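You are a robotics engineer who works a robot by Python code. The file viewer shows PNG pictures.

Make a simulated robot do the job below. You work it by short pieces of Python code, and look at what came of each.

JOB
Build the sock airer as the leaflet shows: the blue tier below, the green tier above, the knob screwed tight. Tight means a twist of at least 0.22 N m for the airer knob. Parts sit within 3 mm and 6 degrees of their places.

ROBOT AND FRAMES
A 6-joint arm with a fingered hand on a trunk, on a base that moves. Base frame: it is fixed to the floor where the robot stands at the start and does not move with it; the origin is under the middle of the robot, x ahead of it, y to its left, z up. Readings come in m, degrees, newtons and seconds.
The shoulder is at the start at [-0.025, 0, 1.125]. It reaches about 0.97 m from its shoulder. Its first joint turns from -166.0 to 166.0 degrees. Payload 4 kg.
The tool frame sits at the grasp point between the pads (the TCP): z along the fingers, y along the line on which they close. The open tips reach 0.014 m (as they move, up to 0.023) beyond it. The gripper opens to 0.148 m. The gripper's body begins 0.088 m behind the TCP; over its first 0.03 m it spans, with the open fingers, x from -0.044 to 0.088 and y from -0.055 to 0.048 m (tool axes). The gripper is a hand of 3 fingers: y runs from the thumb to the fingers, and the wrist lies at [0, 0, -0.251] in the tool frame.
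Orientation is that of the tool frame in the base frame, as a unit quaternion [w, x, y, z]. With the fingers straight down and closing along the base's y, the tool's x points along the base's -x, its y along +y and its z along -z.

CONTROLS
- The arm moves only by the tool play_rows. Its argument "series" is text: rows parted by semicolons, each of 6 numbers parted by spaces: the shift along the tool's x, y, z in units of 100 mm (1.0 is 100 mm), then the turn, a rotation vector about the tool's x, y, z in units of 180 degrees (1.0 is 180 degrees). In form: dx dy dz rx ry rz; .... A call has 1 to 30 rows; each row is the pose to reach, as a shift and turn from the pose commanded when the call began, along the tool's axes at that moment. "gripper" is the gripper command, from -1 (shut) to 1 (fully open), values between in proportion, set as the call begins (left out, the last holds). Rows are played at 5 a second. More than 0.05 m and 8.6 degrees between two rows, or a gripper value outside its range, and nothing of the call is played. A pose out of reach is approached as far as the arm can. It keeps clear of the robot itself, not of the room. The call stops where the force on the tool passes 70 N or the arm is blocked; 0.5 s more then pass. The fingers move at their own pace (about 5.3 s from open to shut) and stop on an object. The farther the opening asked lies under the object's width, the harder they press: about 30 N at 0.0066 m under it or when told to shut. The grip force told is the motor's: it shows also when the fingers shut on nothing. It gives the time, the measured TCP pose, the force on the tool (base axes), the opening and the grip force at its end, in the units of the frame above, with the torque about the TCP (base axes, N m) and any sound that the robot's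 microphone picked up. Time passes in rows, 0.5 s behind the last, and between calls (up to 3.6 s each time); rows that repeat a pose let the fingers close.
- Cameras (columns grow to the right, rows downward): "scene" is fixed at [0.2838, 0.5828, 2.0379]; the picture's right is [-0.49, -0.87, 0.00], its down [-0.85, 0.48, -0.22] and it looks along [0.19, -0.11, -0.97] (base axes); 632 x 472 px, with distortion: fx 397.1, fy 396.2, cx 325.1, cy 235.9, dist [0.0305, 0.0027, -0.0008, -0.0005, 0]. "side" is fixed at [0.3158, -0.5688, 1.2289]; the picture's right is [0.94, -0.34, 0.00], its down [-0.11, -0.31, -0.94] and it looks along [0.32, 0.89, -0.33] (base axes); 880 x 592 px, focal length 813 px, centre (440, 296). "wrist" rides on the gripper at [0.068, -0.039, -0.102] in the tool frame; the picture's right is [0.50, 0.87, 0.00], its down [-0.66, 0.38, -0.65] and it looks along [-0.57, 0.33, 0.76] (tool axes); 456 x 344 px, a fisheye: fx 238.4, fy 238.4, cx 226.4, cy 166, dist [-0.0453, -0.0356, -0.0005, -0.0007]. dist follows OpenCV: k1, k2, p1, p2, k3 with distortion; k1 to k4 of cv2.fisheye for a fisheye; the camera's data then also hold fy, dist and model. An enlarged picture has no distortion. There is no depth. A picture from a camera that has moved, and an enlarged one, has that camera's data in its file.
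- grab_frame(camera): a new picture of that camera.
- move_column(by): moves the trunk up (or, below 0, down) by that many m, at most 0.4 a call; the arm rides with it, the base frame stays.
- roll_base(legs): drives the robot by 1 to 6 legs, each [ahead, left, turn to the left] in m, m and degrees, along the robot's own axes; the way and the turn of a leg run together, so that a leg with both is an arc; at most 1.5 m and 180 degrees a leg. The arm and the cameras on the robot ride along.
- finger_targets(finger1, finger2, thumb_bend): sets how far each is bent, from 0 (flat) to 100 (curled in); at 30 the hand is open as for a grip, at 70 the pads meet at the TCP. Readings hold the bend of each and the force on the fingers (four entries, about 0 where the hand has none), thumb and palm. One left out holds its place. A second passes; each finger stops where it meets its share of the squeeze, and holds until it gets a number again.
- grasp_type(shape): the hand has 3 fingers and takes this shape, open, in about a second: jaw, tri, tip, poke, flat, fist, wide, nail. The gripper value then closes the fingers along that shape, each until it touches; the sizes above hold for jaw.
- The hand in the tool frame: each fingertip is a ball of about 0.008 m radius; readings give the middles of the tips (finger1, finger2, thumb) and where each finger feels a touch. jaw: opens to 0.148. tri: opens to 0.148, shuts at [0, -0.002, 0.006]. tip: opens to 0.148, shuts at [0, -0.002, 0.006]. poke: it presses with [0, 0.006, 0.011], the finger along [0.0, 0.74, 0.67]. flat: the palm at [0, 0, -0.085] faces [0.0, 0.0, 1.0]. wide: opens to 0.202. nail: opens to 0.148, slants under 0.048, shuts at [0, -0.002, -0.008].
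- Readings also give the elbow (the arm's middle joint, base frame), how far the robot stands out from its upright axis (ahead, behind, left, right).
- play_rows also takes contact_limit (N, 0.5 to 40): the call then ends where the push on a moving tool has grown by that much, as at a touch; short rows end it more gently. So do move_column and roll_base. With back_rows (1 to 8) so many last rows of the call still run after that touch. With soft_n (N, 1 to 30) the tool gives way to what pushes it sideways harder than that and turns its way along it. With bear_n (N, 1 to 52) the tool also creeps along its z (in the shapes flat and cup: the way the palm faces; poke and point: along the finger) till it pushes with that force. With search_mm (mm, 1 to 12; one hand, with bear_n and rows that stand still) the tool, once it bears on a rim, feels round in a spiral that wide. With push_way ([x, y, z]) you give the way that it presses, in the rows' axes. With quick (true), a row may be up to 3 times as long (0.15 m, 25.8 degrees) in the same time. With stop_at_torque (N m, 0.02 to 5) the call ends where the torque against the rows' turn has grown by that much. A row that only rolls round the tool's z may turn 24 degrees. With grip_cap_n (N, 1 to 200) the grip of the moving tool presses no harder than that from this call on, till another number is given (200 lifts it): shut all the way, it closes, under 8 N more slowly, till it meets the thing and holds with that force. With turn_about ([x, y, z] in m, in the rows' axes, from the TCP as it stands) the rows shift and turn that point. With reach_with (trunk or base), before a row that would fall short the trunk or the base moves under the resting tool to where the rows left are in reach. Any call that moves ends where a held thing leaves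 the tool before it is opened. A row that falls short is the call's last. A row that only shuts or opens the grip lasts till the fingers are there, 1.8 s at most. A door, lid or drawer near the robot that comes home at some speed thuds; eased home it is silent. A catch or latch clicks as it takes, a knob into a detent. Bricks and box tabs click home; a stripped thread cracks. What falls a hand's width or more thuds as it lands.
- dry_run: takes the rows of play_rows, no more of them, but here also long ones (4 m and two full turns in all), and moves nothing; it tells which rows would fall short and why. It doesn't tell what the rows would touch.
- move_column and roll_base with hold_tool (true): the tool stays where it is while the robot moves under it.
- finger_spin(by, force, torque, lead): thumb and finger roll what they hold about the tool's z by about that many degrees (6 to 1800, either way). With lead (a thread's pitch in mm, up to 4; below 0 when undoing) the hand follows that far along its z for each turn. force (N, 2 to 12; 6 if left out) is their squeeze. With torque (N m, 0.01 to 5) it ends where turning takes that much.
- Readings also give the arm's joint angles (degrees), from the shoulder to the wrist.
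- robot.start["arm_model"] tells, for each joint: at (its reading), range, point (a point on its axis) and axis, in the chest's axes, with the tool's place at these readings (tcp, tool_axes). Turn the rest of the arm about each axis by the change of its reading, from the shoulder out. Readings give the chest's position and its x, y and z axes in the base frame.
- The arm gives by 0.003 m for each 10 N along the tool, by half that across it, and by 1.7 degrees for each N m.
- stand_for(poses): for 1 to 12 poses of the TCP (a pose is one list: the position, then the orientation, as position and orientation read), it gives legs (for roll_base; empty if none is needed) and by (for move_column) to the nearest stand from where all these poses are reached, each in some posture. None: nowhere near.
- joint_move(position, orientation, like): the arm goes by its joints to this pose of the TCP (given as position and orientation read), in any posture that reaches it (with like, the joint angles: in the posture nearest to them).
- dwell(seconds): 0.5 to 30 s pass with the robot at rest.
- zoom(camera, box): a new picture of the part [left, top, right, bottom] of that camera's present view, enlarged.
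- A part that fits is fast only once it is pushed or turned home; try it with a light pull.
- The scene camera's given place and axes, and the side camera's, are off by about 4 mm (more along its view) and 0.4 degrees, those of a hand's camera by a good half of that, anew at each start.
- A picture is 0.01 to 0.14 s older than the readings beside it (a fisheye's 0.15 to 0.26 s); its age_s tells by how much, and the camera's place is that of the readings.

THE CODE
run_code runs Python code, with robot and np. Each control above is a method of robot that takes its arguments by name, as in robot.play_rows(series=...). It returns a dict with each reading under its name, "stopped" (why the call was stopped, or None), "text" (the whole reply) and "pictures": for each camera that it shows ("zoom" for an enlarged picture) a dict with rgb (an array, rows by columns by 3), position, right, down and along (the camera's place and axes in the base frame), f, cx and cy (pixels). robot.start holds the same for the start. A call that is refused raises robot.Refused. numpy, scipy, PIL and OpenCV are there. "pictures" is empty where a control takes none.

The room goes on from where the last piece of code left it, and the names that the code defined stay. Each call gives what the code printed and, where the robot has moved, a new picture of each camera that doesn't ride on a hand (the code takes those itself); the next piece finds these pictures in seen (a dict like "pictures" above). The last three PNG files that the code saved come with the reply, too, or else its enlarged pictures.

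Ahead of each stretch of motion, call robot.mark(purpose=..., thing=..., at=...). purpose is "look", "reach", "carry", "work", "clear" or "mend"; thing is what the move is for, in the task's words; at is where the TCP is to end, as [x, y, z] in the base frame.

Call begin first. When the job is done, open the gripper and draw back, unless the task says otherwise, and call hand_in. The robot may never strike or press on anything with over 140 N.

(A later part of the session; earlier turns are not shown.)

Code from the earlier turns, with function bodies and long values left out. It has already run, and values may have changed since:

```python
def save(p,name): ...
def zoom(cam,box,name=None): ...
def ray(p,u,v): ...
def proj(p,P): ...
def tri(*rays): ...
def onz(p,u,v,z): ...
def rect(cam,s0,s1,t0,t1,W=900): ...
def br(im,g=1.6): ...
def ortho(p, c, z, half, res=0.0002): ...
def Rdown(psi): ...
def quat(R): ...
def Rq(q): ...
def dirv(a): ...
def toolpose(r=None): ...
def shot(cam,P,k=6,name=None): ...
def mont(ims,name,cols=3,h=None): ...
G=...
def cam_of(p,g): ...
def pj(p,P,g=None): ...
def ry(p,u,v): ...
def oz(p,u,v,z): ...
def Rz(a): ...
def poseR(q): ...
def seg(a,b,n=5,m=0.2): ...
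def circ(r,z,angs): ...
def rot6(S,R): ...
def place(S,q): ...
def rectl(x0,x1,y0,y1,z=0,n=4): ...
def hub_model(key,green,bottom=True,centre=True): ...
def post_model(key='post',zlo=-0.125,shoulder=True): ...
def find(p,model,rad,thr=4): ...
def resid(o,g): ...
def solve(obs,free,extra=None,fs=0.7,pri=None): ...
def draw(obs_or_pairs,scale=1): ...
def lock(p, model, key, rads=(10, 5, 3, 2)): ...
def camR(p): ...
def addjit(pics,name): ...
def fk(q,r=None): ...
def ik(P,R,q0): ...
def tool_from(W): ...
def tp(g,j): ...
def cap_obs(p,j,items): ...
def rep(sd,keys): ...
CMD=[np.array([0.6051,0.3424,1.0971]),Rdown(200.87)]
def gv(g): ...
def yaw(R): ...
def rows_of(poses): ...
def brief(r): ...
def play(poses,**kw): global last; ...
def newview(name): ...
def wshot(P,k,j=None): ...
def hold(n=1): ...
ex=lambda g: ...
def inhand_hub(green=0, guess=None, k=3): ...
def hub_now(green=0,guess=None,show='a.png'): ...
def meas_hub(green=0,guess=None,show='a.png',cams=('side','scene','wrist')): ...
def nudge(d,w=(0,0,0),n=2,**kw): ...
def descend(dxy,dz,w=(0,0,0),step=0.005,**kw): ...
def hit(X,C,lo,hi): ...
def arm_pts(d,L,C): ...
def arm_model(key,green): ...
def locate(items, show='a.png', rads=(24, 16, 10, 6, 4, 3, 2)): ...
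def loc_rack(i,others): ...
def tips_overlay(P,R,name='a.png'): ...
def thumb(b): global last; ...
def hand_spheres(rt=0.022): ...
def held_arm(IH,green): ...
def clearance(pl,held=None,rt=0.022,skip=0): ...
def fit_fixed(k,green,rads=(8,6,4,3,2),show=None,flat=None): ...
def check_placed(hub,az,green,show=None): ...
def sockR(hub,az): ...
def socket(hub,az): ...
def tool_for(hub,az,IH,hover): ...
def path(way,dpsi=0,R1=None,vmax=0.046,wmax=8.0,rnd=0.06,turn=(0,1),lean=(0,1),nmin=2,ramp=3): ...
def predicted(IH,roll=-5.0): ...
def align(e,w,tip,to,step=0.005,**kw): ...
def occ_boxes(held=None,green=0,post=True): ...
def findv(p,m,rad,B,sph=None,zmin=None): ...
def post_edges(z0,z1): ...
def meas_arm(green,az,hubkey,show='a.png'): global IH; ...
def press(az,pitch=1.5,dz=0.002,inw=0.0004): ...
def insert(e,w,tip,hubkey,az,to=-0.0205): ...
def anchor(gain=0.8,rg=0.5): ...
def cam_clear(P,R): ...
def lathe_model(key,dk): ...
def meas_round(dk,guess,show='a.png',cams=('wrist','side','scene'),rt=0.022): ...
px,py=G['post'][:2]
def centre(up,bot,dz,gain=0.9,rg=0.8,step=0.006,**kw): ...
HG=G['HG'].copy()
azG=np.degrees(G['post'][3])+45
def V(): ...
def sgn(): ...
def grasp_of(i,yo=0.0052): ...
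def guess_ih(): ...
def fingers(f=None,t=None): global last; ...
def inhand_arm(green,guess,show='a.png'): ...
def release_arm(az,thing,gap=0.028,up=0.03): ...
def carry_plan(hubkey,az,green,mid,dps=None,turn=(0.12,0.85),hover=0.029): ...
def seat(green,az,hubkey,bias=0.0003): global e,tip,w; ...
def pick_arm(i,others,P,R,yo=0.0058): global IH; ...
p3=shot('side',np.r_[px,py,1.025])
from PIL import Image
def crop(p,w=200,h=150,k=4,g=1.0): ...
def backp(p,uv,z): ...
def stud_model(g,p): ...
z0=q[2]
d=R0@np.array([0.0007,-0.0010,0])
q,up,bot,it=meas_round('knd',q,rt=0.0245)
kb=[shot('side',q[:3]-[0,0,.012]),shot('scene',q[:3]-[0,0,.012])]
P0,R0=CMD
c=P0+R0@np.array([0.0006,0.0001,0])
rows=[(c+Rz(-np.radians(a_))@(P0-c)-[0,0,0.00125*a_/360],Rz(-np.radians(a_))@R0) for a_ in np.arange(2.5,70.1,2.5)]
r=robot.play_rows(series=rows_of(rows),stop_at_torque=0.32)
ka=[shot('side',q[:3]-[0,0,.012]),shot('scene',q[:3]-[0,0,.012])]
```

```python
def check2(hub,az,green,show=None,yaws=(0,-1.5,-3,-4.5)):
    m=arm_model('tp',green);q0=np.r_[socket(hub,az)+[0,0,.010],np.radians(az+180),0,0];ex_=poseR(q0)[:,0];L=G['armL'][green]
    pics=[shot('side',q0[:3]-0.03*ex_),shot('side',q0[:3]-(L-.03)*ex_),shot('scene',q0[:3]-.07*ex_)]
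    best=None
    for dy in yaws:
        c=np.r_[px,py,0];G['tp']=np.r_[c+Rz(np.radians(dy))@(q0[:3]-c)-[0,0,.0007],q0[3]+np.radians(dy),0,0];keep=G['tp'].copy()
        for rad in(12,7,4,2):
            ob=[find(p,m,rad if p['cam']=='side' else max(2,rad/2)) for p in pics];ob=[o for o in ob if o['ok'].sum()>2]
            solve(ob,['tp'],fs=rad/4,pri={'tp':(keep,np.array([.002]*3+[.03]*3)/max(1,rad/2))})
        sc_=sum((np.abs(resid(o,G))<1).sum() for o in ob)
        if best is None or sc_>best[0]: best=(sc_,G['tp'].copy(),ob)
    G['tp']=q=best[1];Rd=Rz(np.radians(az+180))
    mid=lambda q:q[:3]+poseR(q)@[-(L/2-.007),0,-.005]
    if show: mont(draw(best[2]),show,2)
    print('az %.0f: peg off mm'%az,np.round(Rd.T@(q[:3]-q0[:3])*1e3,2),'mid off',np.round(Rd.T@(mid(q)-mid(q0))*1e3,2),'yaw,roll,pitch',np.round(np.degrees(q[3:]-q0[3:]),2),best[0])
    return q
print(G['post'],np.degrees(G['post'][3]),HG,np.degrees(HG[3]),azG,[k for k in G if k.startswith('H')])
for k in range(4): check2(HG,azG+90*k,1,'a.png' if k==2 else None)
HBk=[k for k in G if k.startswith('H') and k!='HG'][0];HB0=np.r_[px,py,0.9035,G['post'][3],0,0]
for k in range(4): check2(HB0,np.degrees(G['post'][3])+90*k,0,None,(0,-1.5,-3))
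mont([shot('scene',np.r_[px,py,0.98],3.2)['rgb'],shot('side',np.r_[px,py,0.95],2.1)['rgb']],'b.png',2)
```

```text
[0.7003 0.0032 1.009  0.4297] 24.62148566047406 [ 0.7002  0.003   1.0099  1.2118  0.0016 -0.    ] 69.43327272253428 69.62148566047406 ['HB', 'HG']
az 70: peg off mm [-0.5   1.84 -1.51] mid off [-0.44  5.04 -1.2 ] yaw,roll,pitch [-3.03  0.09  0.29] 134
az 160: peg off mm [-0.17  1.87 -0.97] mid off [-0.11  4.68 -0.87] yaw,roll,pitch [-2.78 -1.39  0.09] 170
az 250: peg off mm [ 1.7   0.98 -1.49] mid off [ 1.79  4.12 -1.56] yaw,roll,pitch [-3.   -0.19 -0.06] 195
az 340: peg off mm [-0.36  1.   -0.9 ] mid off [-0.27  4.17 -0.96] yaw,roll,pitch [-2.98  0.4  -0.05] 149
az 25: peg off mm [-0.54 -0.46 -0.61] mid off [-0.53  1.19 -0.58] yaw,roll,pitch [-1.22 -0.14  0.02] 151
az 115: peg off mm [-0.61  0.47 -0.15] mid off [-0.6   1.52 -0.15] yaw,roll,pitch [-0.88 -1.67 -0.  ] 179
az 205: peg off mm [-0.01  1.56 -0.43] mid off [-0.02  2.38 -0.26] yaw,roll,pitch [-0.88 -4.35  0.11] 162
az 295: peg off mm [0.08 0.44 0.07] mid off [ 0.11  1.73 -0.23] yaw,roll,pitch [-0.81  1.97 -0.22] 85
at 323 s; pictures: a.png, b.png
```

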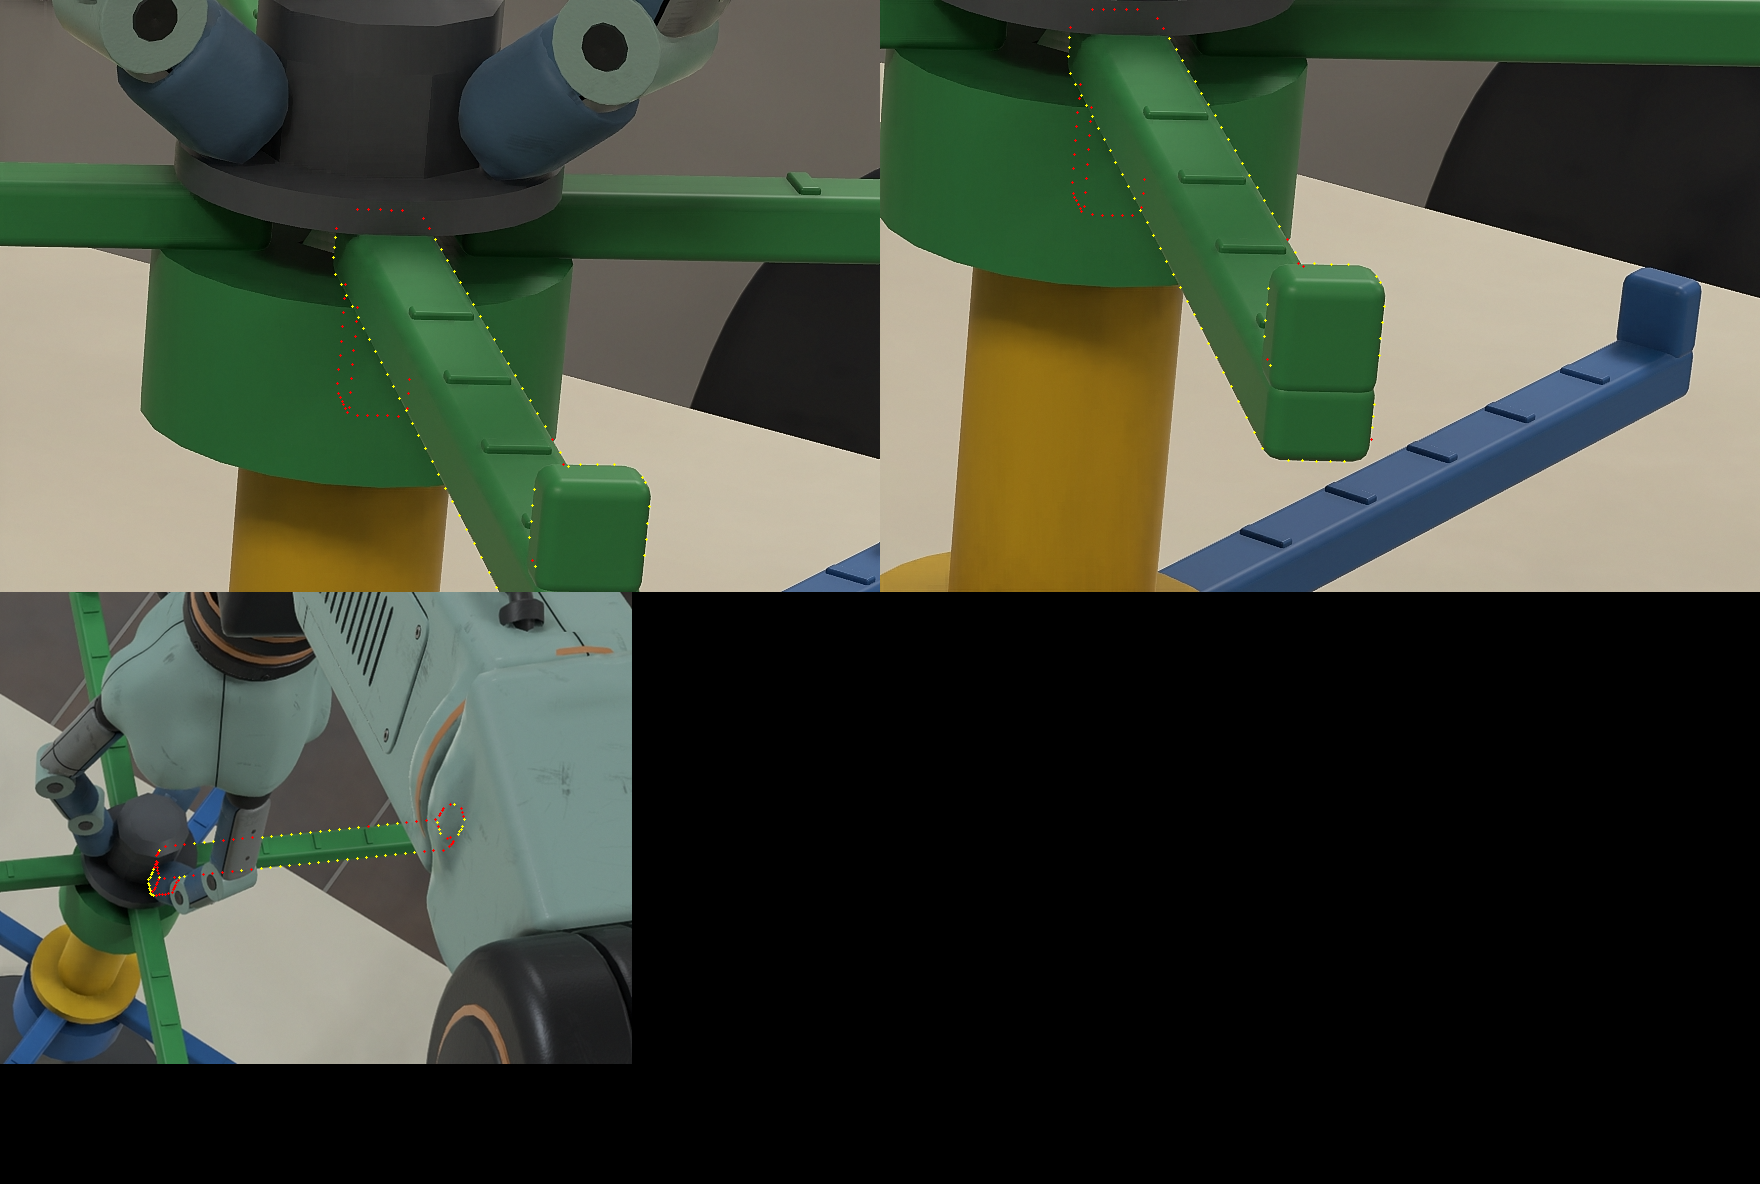

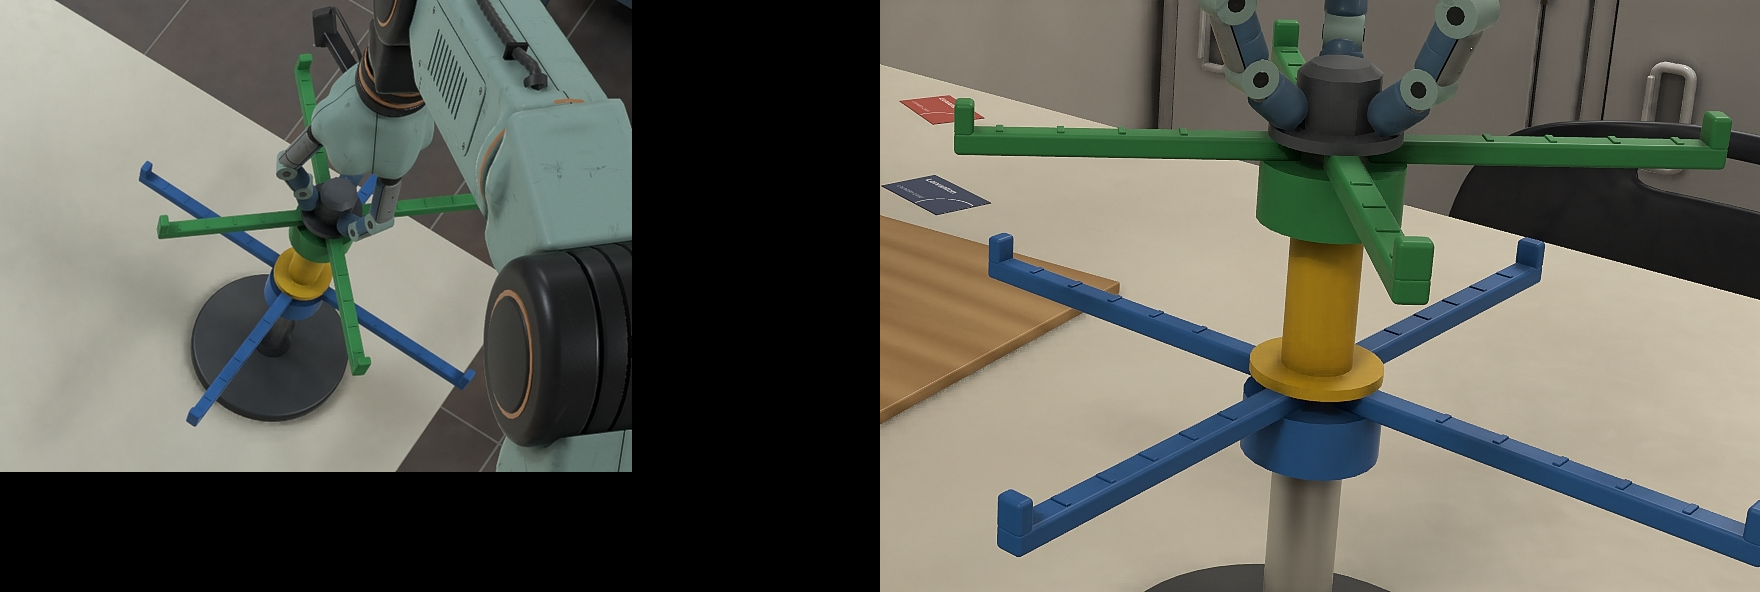

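```python
np.set_printoptions(precision=5,suppress=True)
for k,v in G.items():
    if not (k[0]=='a' and k[1:].isdigit()): print(k,v)
np.set_printoptions(precision=4,suppress=True)
pa=shot('side',np.r_[px,py,1.025])
def cut(p,l,t,r_,b,k=2,g=0.7):
    a=(255*(p['rgb'][t:b,l:r_]/255.)**g).astype(np.uint8);return np.array(Image.fromarray(a).resize((int((r_-l)*k),int((b-t)*k)),Image.BICUBIC))
mont([cut(p3,200,330,680,480,3.4),cut(pa,200,330,680,480,3.4)],'a.png',1)
```

```text
scene [ 0.00504  0.00597  0.00061 -0.00186  0.00064 -0.00357]
side [ 0.00105  0.00636 -0.00472  0.00028 -0.0018  -0.00244]
wrist [ 0.00454 -0.00143 -0.0028   0.00079  0.00117 -0.0011 ]
hubd [0.02934 0.01248 0.01038 0.00838 0.01948 0.02601]
bh [0.70642 0.42899 0.79245 0.45895]
gh [0.59191 0.35829 0.79245 1.18213]
post [0.70034 0.00319 1.00896 0.42973]
postd [0.01203 0.02486 0.134   0.0145 ]
j0 [ 0.00085  0.00156 -0.00075  0.00001 -0.00145  0.00273]
j1 [-0.00172 -0.00186  0.00118 -0.00511  0.00113 -0.00203]
hand [ 0.06659 -0.0448   0.00957  0.07833 -0.01292  0.0086 ]
j2 [ 0.00047 -0.00027 -0.00058 -0.00042 -0.00014  0.00158]
j3 [ 0.00027  0.00035 -0.00002  0.00036 -0.00068  0.00053]
h3 [0.70997 0.43032 0.79329 0.4582  0.00085 0.00359]
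j4 [ 0.00042  0.00076 -0.00001  0.00337 -0.00222  0.00167]
b2 [0.70277 0.4266  0.79244 0.47102]
t [ 0.70046  0.00318  1.05006 -0.       0.00076 -0.00158]
jt [-0.0016   0.00148  0.00041  0.00075  0.00182  0.0017 ]
j5 [ 0.00037  0.00061 -0.00036  0.00346 -0.00464  0.00201]
h5 [ 0.70172  0.00619  1.0715   0.43515  0.00096 -0.00735]
armd [0.0119 0.0099 0.0063 0.0016 0.01   0.008  0.0171 0.003  0.008  0.0121]
armL [0.16982 0.13483]
ta [ 0.6815   0.01031  1.01985 -0.35276 -0.01511 -0.00435]
HB [0.70005 0.00343 0.90328 0.43535 0.00228 0.00906]
tp [ 0.70795 -0.0147   0.91357  8.26951  0.0343  -0.00391]
yed [0.01498 0.00881 0.02792 0.06999 0.005  ]
knd [0.01158 0.01691 0.02696 0.03097 0.00498]
ye [ 0.52628  0.43124  0.83647 -0.     ]
kn [ 0.58003  0.47811  0.79751 -0.     ]
HG [ 0.70037  0.00324  1.00971  1.21334 -0.00237  0.00216]
st [0.70041 0.00326 1.03393 0.     ]
str [0.00297]
at 323 s; pictures: a.png
```

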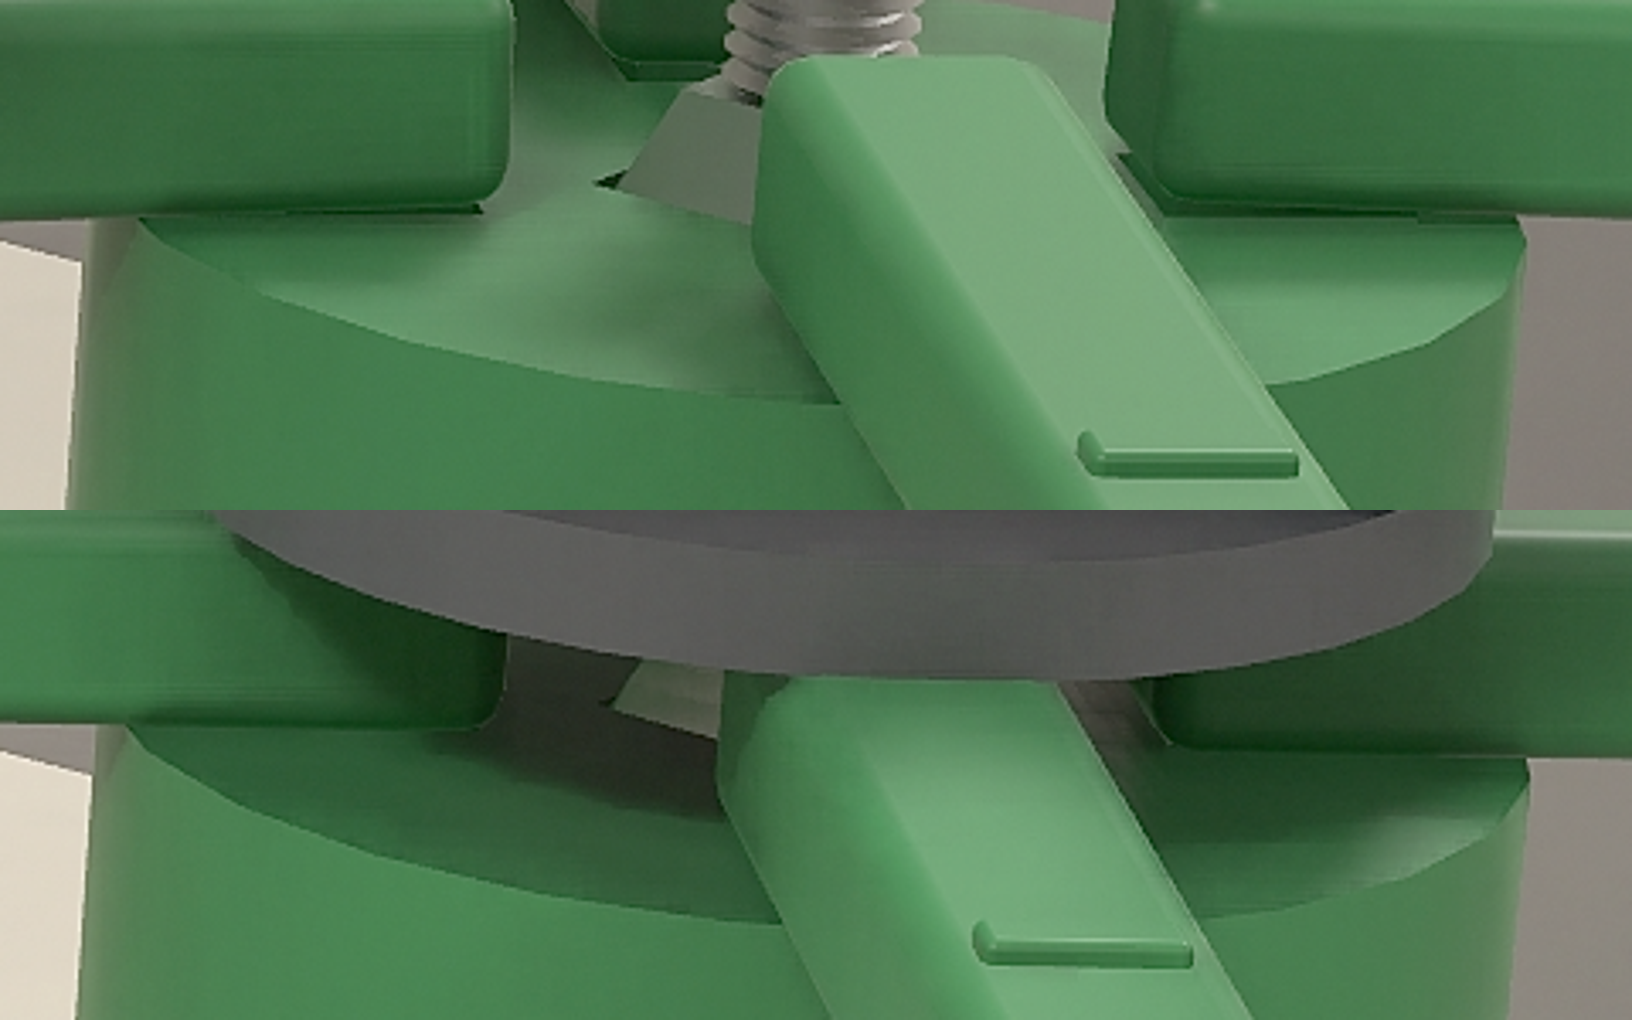

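```python
from scipy.ndimage import gaussian_filter1d,map_coordinates
def vshift(A,B,x0,x1,y0,y1,ch=1):
    out=[]
    for I in(A,B):
        a=I[y0:y1,x0:x1].astype(float);g=np.linalg.norm(gaussian_filter1d(gaussian_filter1d(a,1.2,axis=0,order=1),1.0,axis=1),axis=2)
        k=np.clip(g.argmax(0),1,len(g)-2);j=np.arange(g.shape[1]);m,c,p=g[k-1,j],g[k,j],g[k+1,j]
        out.append(k+0.5*(m-p)/(m-2*c+p))
    d=out[1]-out[0];return round(float(np.median(d)),3),round(float(np.std(d)/np.sqrt(len(d))),3),round(float(np.median(out[0])+y0),1)
A,B=kb[0]['rgb'],ka[0]['rgb']
print(kb[0]['f']/np.linalg.norm(kb[0]['position']-q[:3])/1000,'px/mm')
mont([A,B],'a.png',2)
# model-based: knob height from flange edges only
res=[]
for p in(kb[0],ka[0]):
    G['t']=np.r_[0.70044,0.0032,1.05006,0,0,0]
    def fl(g,p_):
        qq=g['t'];C=cam_of(p_,g)[0]-qq[:3];a_=np.arctan2(C[1],C[0])
        return place(circ(0.02696,-0.03097,a_+np.linspace(-1.1,1.1,200)),qq)
    o=find(p,fl,3);rr=resid(o,G)
    def hb(g,p_):
        qq=np.r_[0.70044,0.0032,1.0092,0,0,0];C=cam_of(p_,g)[0]-qq[:3];a_=np.arctan2(C[1],C[0])
        return place(circ(0.02934,0,a_+np.r_[np.linspace(-0.95,-0.1,120),np.linspace(0.7,1.0,40)]),qq)
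    o2=find(p,hb,3);r2=resid(o2,G)
    print(o['ok'].sum(),np.mean(rr),np.std(rr),'| hub',o2['ok'].sum(),np.mean(r2),np.std(r2))
```

```text
6.849923052985581 px/mm
200 -0.4188259379332084 0.3389240622972446 | hub 149 -0.6087420639770347 0.4822101749958218
199 -0.8149481516423677 0.3133637725095125 | hub 150 -0.5143217323421216 0.2011413632538505
at 323 s; pictures: a.png
```

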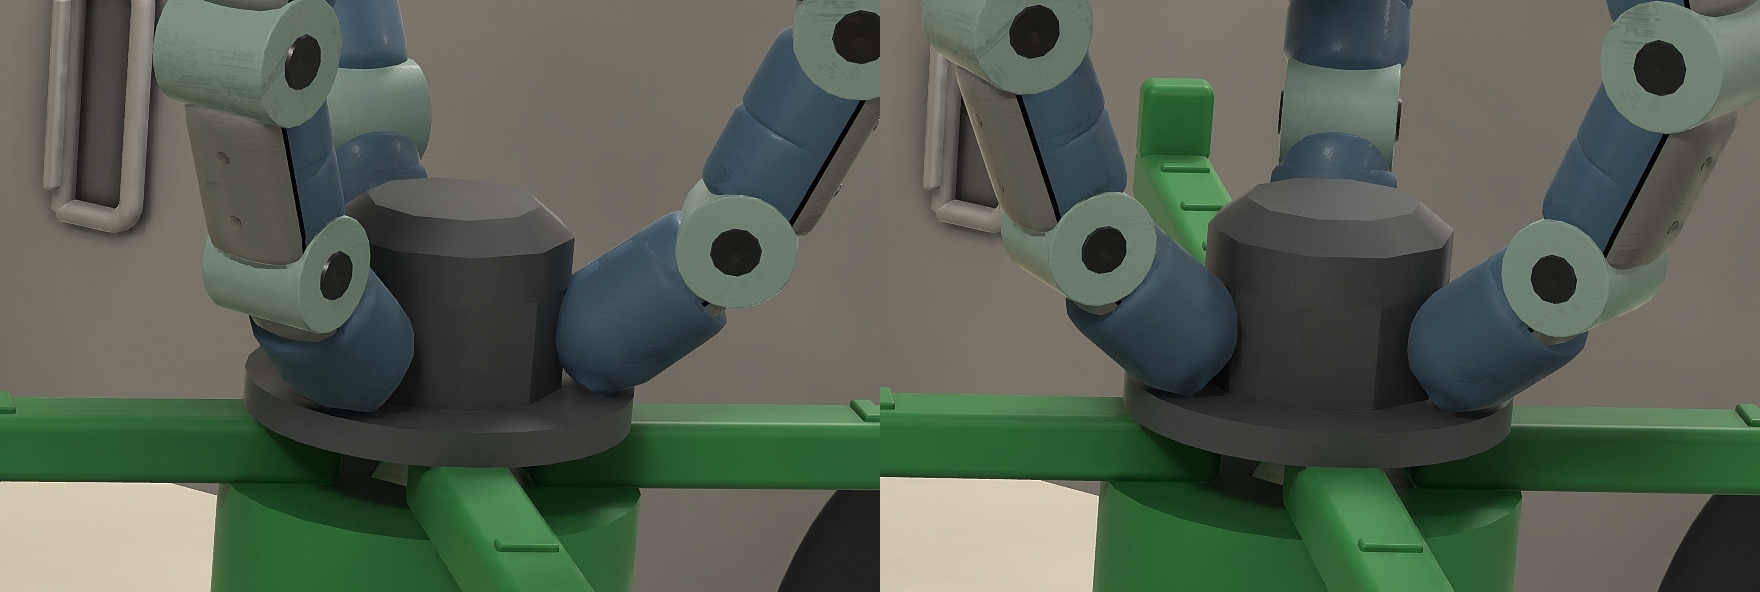

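```python
P0,R0=CMD;c=P0+R0@np.array([0.0006,0.0001,0])
rows=[(c+Rz(-np.radians(a_))@(P0-c),Rz(-np.radians(a_))@R0) for a_ in np.arange(1.2,14.5,1.2)]
robot.mark(purpose="work", thing="airer knob", at=[float(v) for v in P0])
y0=yaw(R0)
r=robot.play_rows(series=rows_of(rows),stop_at_torque=0.11,grip_cap_n=17,gripper=gv(0.026));last=r;print(r['text'])
CMD[:]=list(toolpose(r));print('hand turned',y0-yaw(CMD[1]))
kc=[shot('side',q[:3]-[0,0,.012]),shot('scene',q[:3]-[0,0,.012])]
G['t']=np.r_[0.70044,0.0032,1.05006,0,0,0]
for p in(kb[0],ka[0],kc[0]):
    o=find(p,fl,3);o2=find(p,hb,3);print(np.mean(resid(o,G)),np.median(resid(o2,G)),np.mean(resid(o2,G)))
mont([cut(p,310,170,600,280,4,0.6) for p in(kb[0],ka[0],kc[0])],'a.png',1)
```

```text
t: 327.4
position: [0.7009, 0.0018, 1.0413]
orientation: [-0.01, 0.91, -0.415, 0.005]
ft_force: [2.6, -3.3, 0.4]
wrist_torque: [-0.05, -0.02, 0.44]
finger_gap: 0.031
gripper_force: 16.6
shape: tip
bend: [62.0, 63.0, 62.0]
finger forces: [20.7, 12.8, 0.0, 0.0, 12.5, 0.0]
fingertips: [[0.0199, 0.0102, 0.0051], [-0.0193, 0.0086, 0.0047], [-0.0004, -0.0196, 0.0033]]
touch: [[0.0158, 0.0099, 0.0055], [-0.0144, 0.0067, 0.0051], [0.0015, -0.0158, 0.0049]]
joint angles: [45.4, 29.0, 0.0, 81.8, 7.4, 63.3, 111.5]
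elbow: [0.4041, 0.1447, 1.4118]
joints allow a turn about the tool's z of: [60.0, -280.0]
trunk travel left (down, up): [-0.274, 0.043]
robot x, y, heading: [0.1929, 0.2234, 20.6]
stands out: [0.478, 0.278, 0.333, 0.468]
chest position: [0.1435, 0.2077, 1.1298]
chest axes: [[0.9262, 0.3526, -0.1332], [-0.3558, 0.9346, 0.0003], [0.1246, 0.0471, 0.9911]]
hand turned 14.119306015764316
-0.4188259379332084 -0.6144925335848356 -0.6087420639770347
-0.8149481516423677 -0.48914815835793235 -0.5143217323421216
-1.0925541361687157 -0.7290654776921253 -0.7581146178449666
at 327 s; pictures: scene, side, a.png
```

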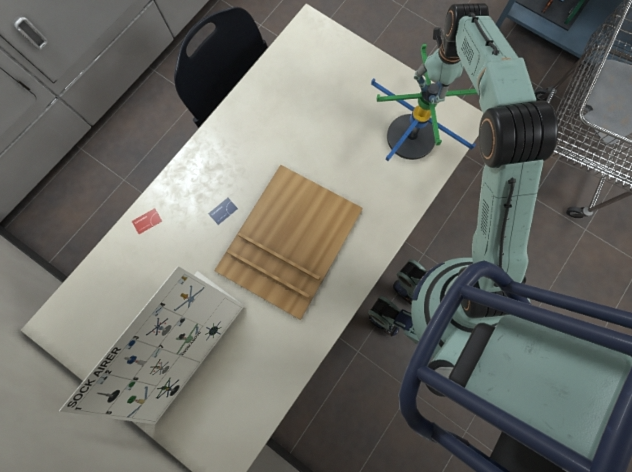

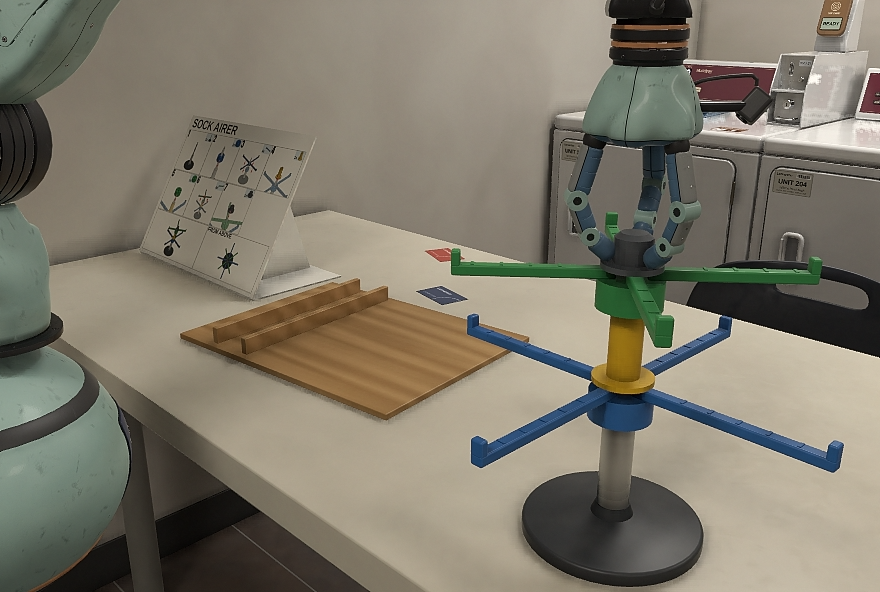

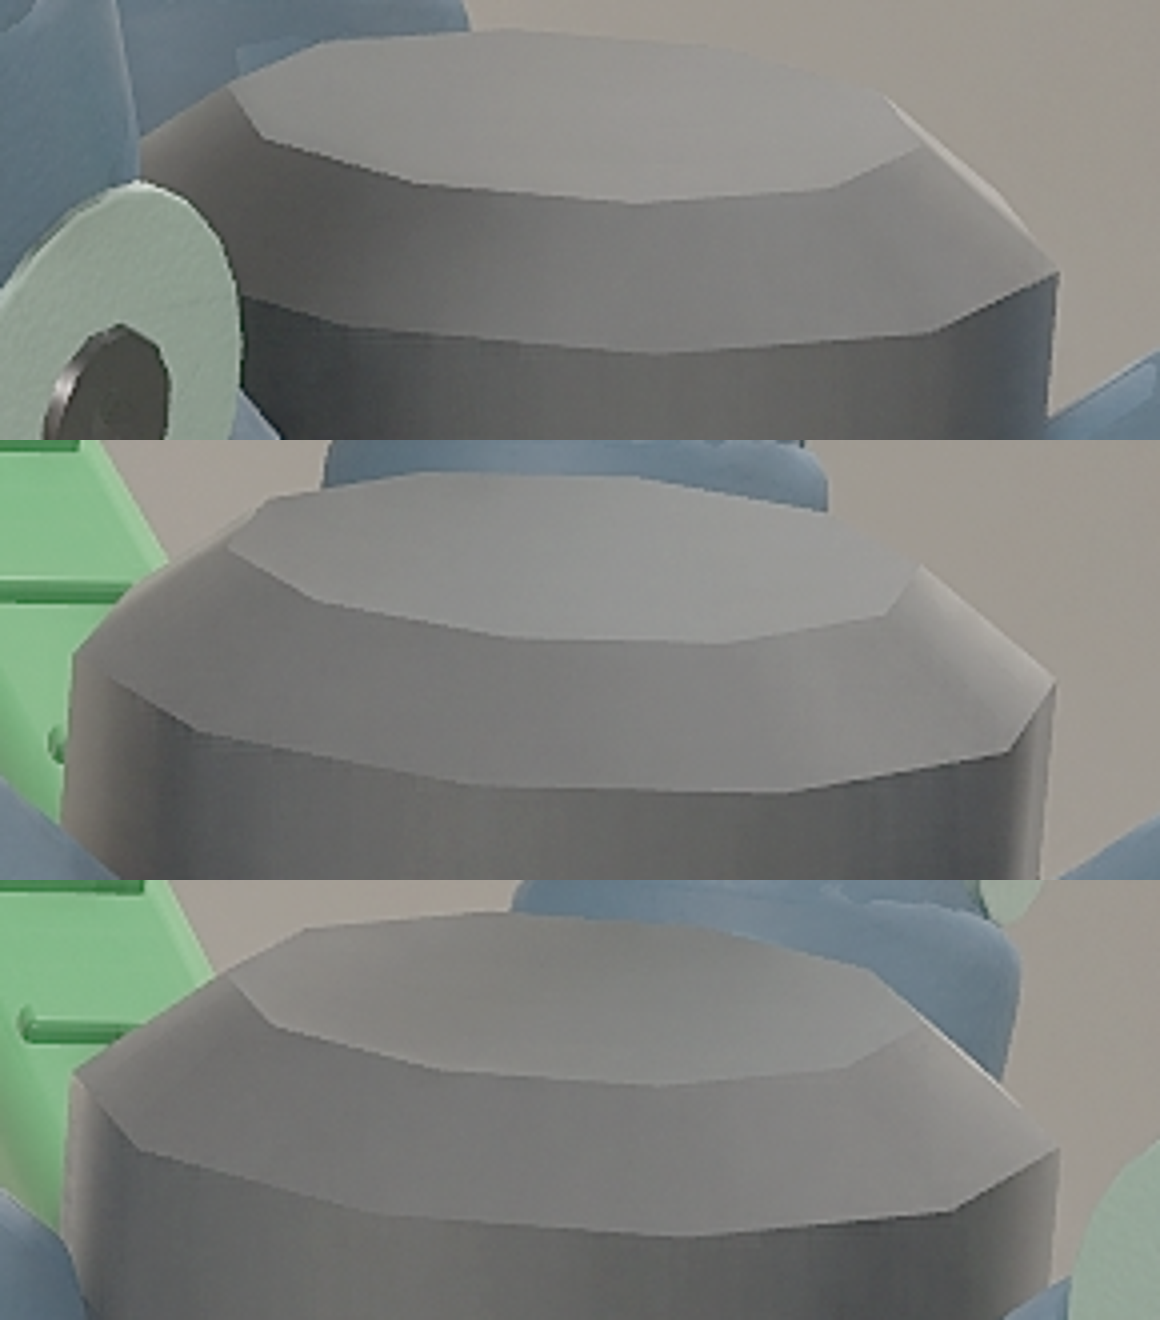

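```python
HG0=np.r_[G['post'][:2],1.0090,G['post'][3]+np.pi/4,0,0];HB0=np.r_[G['post'][:2],0.9030,G['post'][3],0,0]
def check_all():
    for k in range(4): check2(HG0,azG+90*k,1,None,(-1.5,-3,-4,-5))
    for k in range(4): check2(HB0,np.degrees(G['post'][3])+90*k,0,None,(0,-1,-2))
check_all()
pb=shot('side',np.r_[px,py,1.025])
mont([cut(p,200,350,680,470,3.4) for p in(p3,pa,pb)],'a.png',1)
```

```text
az 70: peg off mm [-0.25  2.   -0.05] mid off [-0.08  6.57  0.  ] yaw,roll,pitch [-4.31  0.35  0.05] 140
az 160: peg off mm [-0.15  1.94 -0.01] mid off [ 0.02  6.35 -0.02] yaw,roll,pitch [-4.3  -1.42 -0.01] 172
az 250: peg off mm [ 1.6   1.38 -0.6 ] mid off [ 1.77  5.83 -0.73] yaw,roll,pitch [-4.24 -0.25 -0.12] 200
az 340: peg off mm [-0.29  1.68 -0.03] mid off [-0.12  6.28 -0.04] yaw,roll,pitch [-4.33  0.39 -0.01] 145
az 25: peg off mm [-0.3  -0.28  0.02] mid off [-0.29  1.52  0.11] yaw,roll,pitch [-1.33 -0.09  0.07] 147
az 115: peg off mm [-0.56  0.42  0.32] mid off [-0.54  1.65  0.25] yaw,roll,pitch [-1.   -1.5  -0.05] 181
az 205: peg off mm [-0.04  1.49  0.07] mid off [-0.04  2.44  0.13] yaw,roll,pitch [-0.97 -4.19  0.03] 162
az 295: peg off mm [0.32 0.19 0.33] mid off [ 0.35  1.42 -0.01] yaw,roll,pitch [-0.8   1.66 -0.25] 86
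at 327 s; pictures: a.png
```

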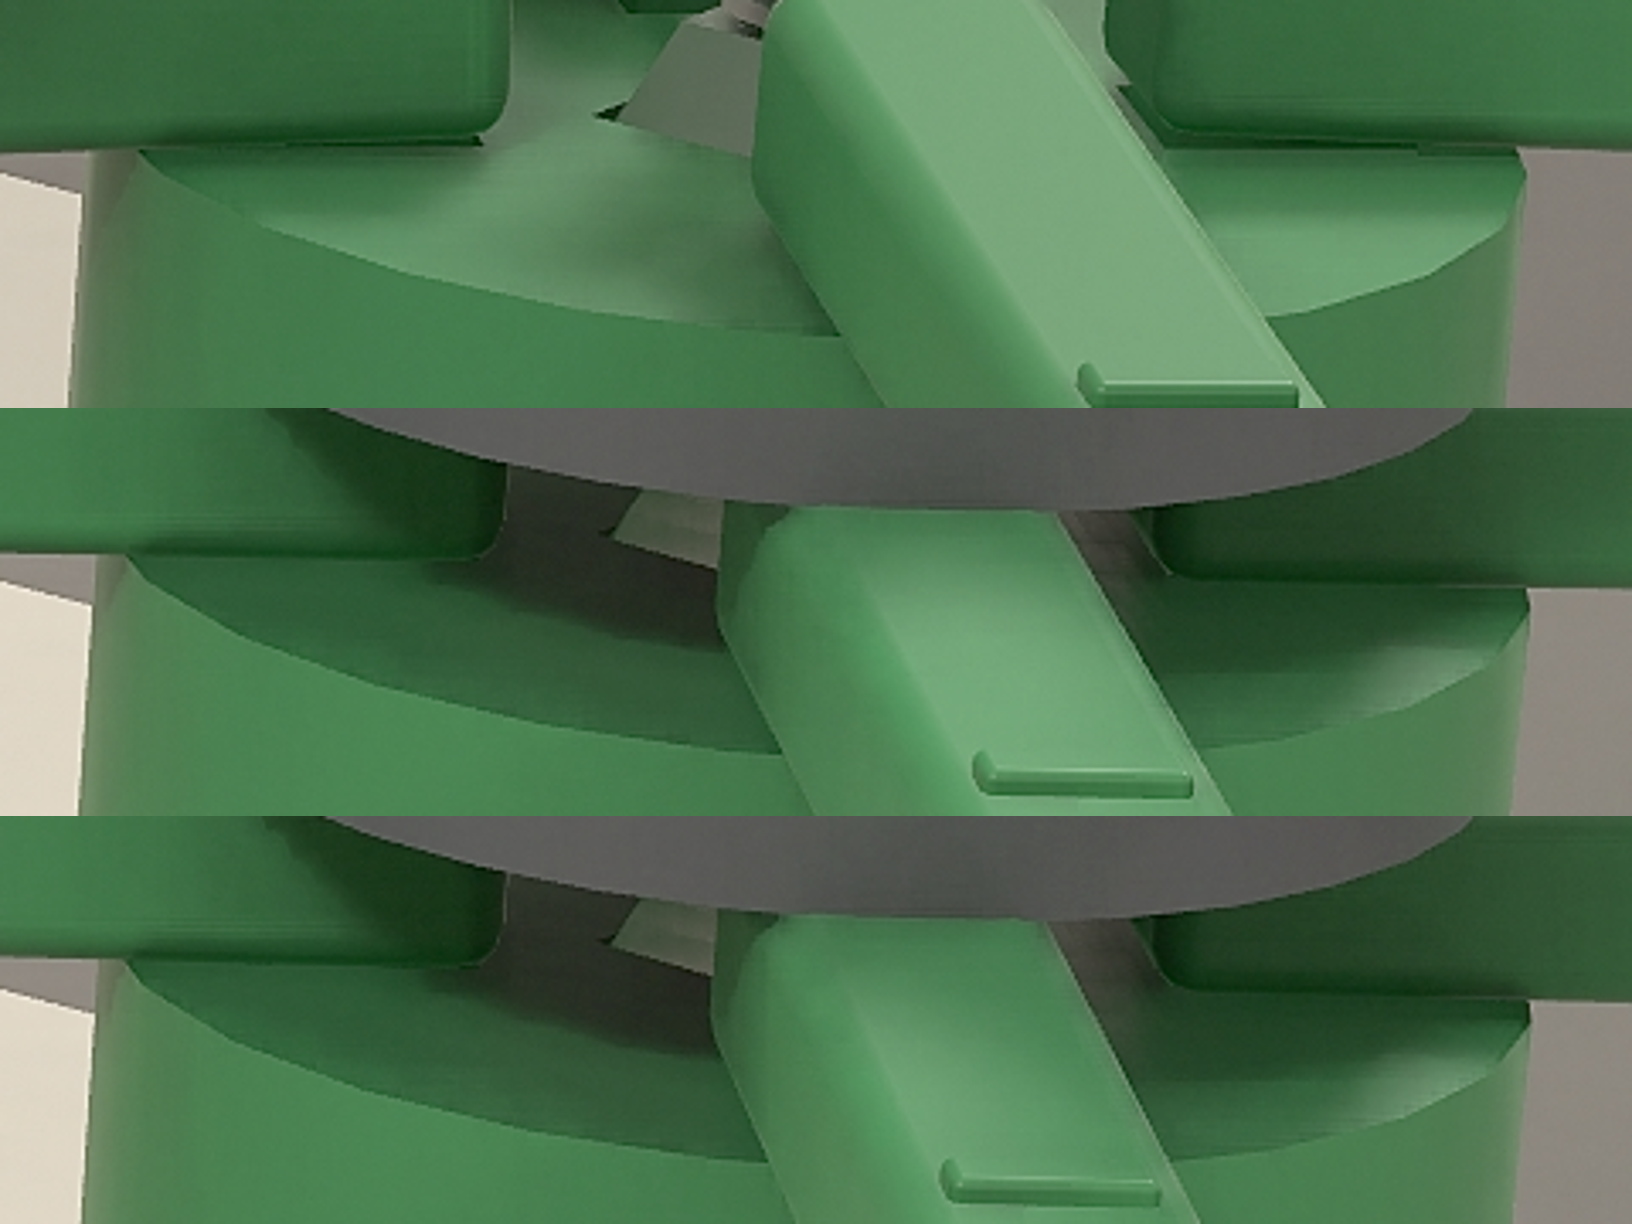

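```python
P0,R0=CMD
end=P0+[0,0,0.045]
robot.mark(purpose="clear", thing="airer knob", at=[float(v) for v in end])
r=play([(P0+[0,0,z],R0) for z in(0.0001,0.0002,0.001,0.006,0.018,0.034,0.045)],gripper=gv(0.052))
check_all()
pc=shot('side',np.r_[px,py,1.025])
q,up,bot,it=meas_round('knd',q,cams=('side','scene'),rt=0.034,show=None)
mont([cut(p,200,350,680,470,3.4) for p in(p3,pb,pc)],'a.png',1)
mont([shot('scene',np.r_[px,py,0.98],3.2)['rgb'],shot('side',np.r_[px,py,0.95],2.1)['rgb']],'b.png',2)
```

```text
t 330.0 stop None P [0.7009 0.0017 1.0876] yaw -49.69 err mm [ 0.  -0.1  1.3] deg [ 0.21 -0.09 -0.66] F [-1.1, -0.8, -0.2] T [0.0, 0.0, 0.02] gap 0.0525 grip 0.1 [0.0, 0.0, 0.1, 0.0, 0.1, 0.0]
{"joints allow a turn about the tool's z of": [60.0, -280.0]}
az 70: peg off mm [-0.2   2.08 -0.38] mid off [-0.07  6.22 -0.19] yaw,roll,pitch [-3.87  0.7   0.18] 167
az 160: peg off mm [-0.18  1.82  0.01] mid off [-0.04  5.86 -0.03] yaw,roll,pitch [-3.95 -1.35 -0.04] 176
az 250: peg off mm [-1.26  1.95  0.23] mid off [-1.13  5.98  0.3 ] yaw,roll,pitch [-3.89 -0.82  0.07] 183
az 340: peg off mm [-0.33  1.59  0.04] mid off [-0.18  5.86  0.07] yaw,roll,pitch [-4.01  0.53  0.03] 140
az 25: peg off mm [-0.33 -0.31  0.02] mid off [-0.32  1.49  0.05] yaw,roll,pitch [-1.32 -0.03  0.02] 150
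az 115: peg off mm [-0.53  0.41  0.31] mid off [-0.52  1.64  0.25] yaw,roll,pitch [-1.03 -1.9  -0.05] 175
az 205: peg off mm [-0.06  1.47  0.08] mid off [-0.05  2.42  0.1 ] yaw,roll,pitch [-0.97 -4.26  0.01] 162
az 295: peg off mm [ 0.61 -0.24  0.1 ] mid off [ 0.64  0.69 -0.36] yaw,roll,pitch [-0.59  1.41 -0.34] 96
top [0.7004 0.0032 1.05  ] bottom-post mm [ 0.1  -0.02] z bottom 1.0190 up [0.0003 0.002 ] in tool [-0.0007  0.0021  0.0401] [(98, 0.29), (57, 0.2)]
at 330 s; pictures: scene, side, a.png, b.png
```

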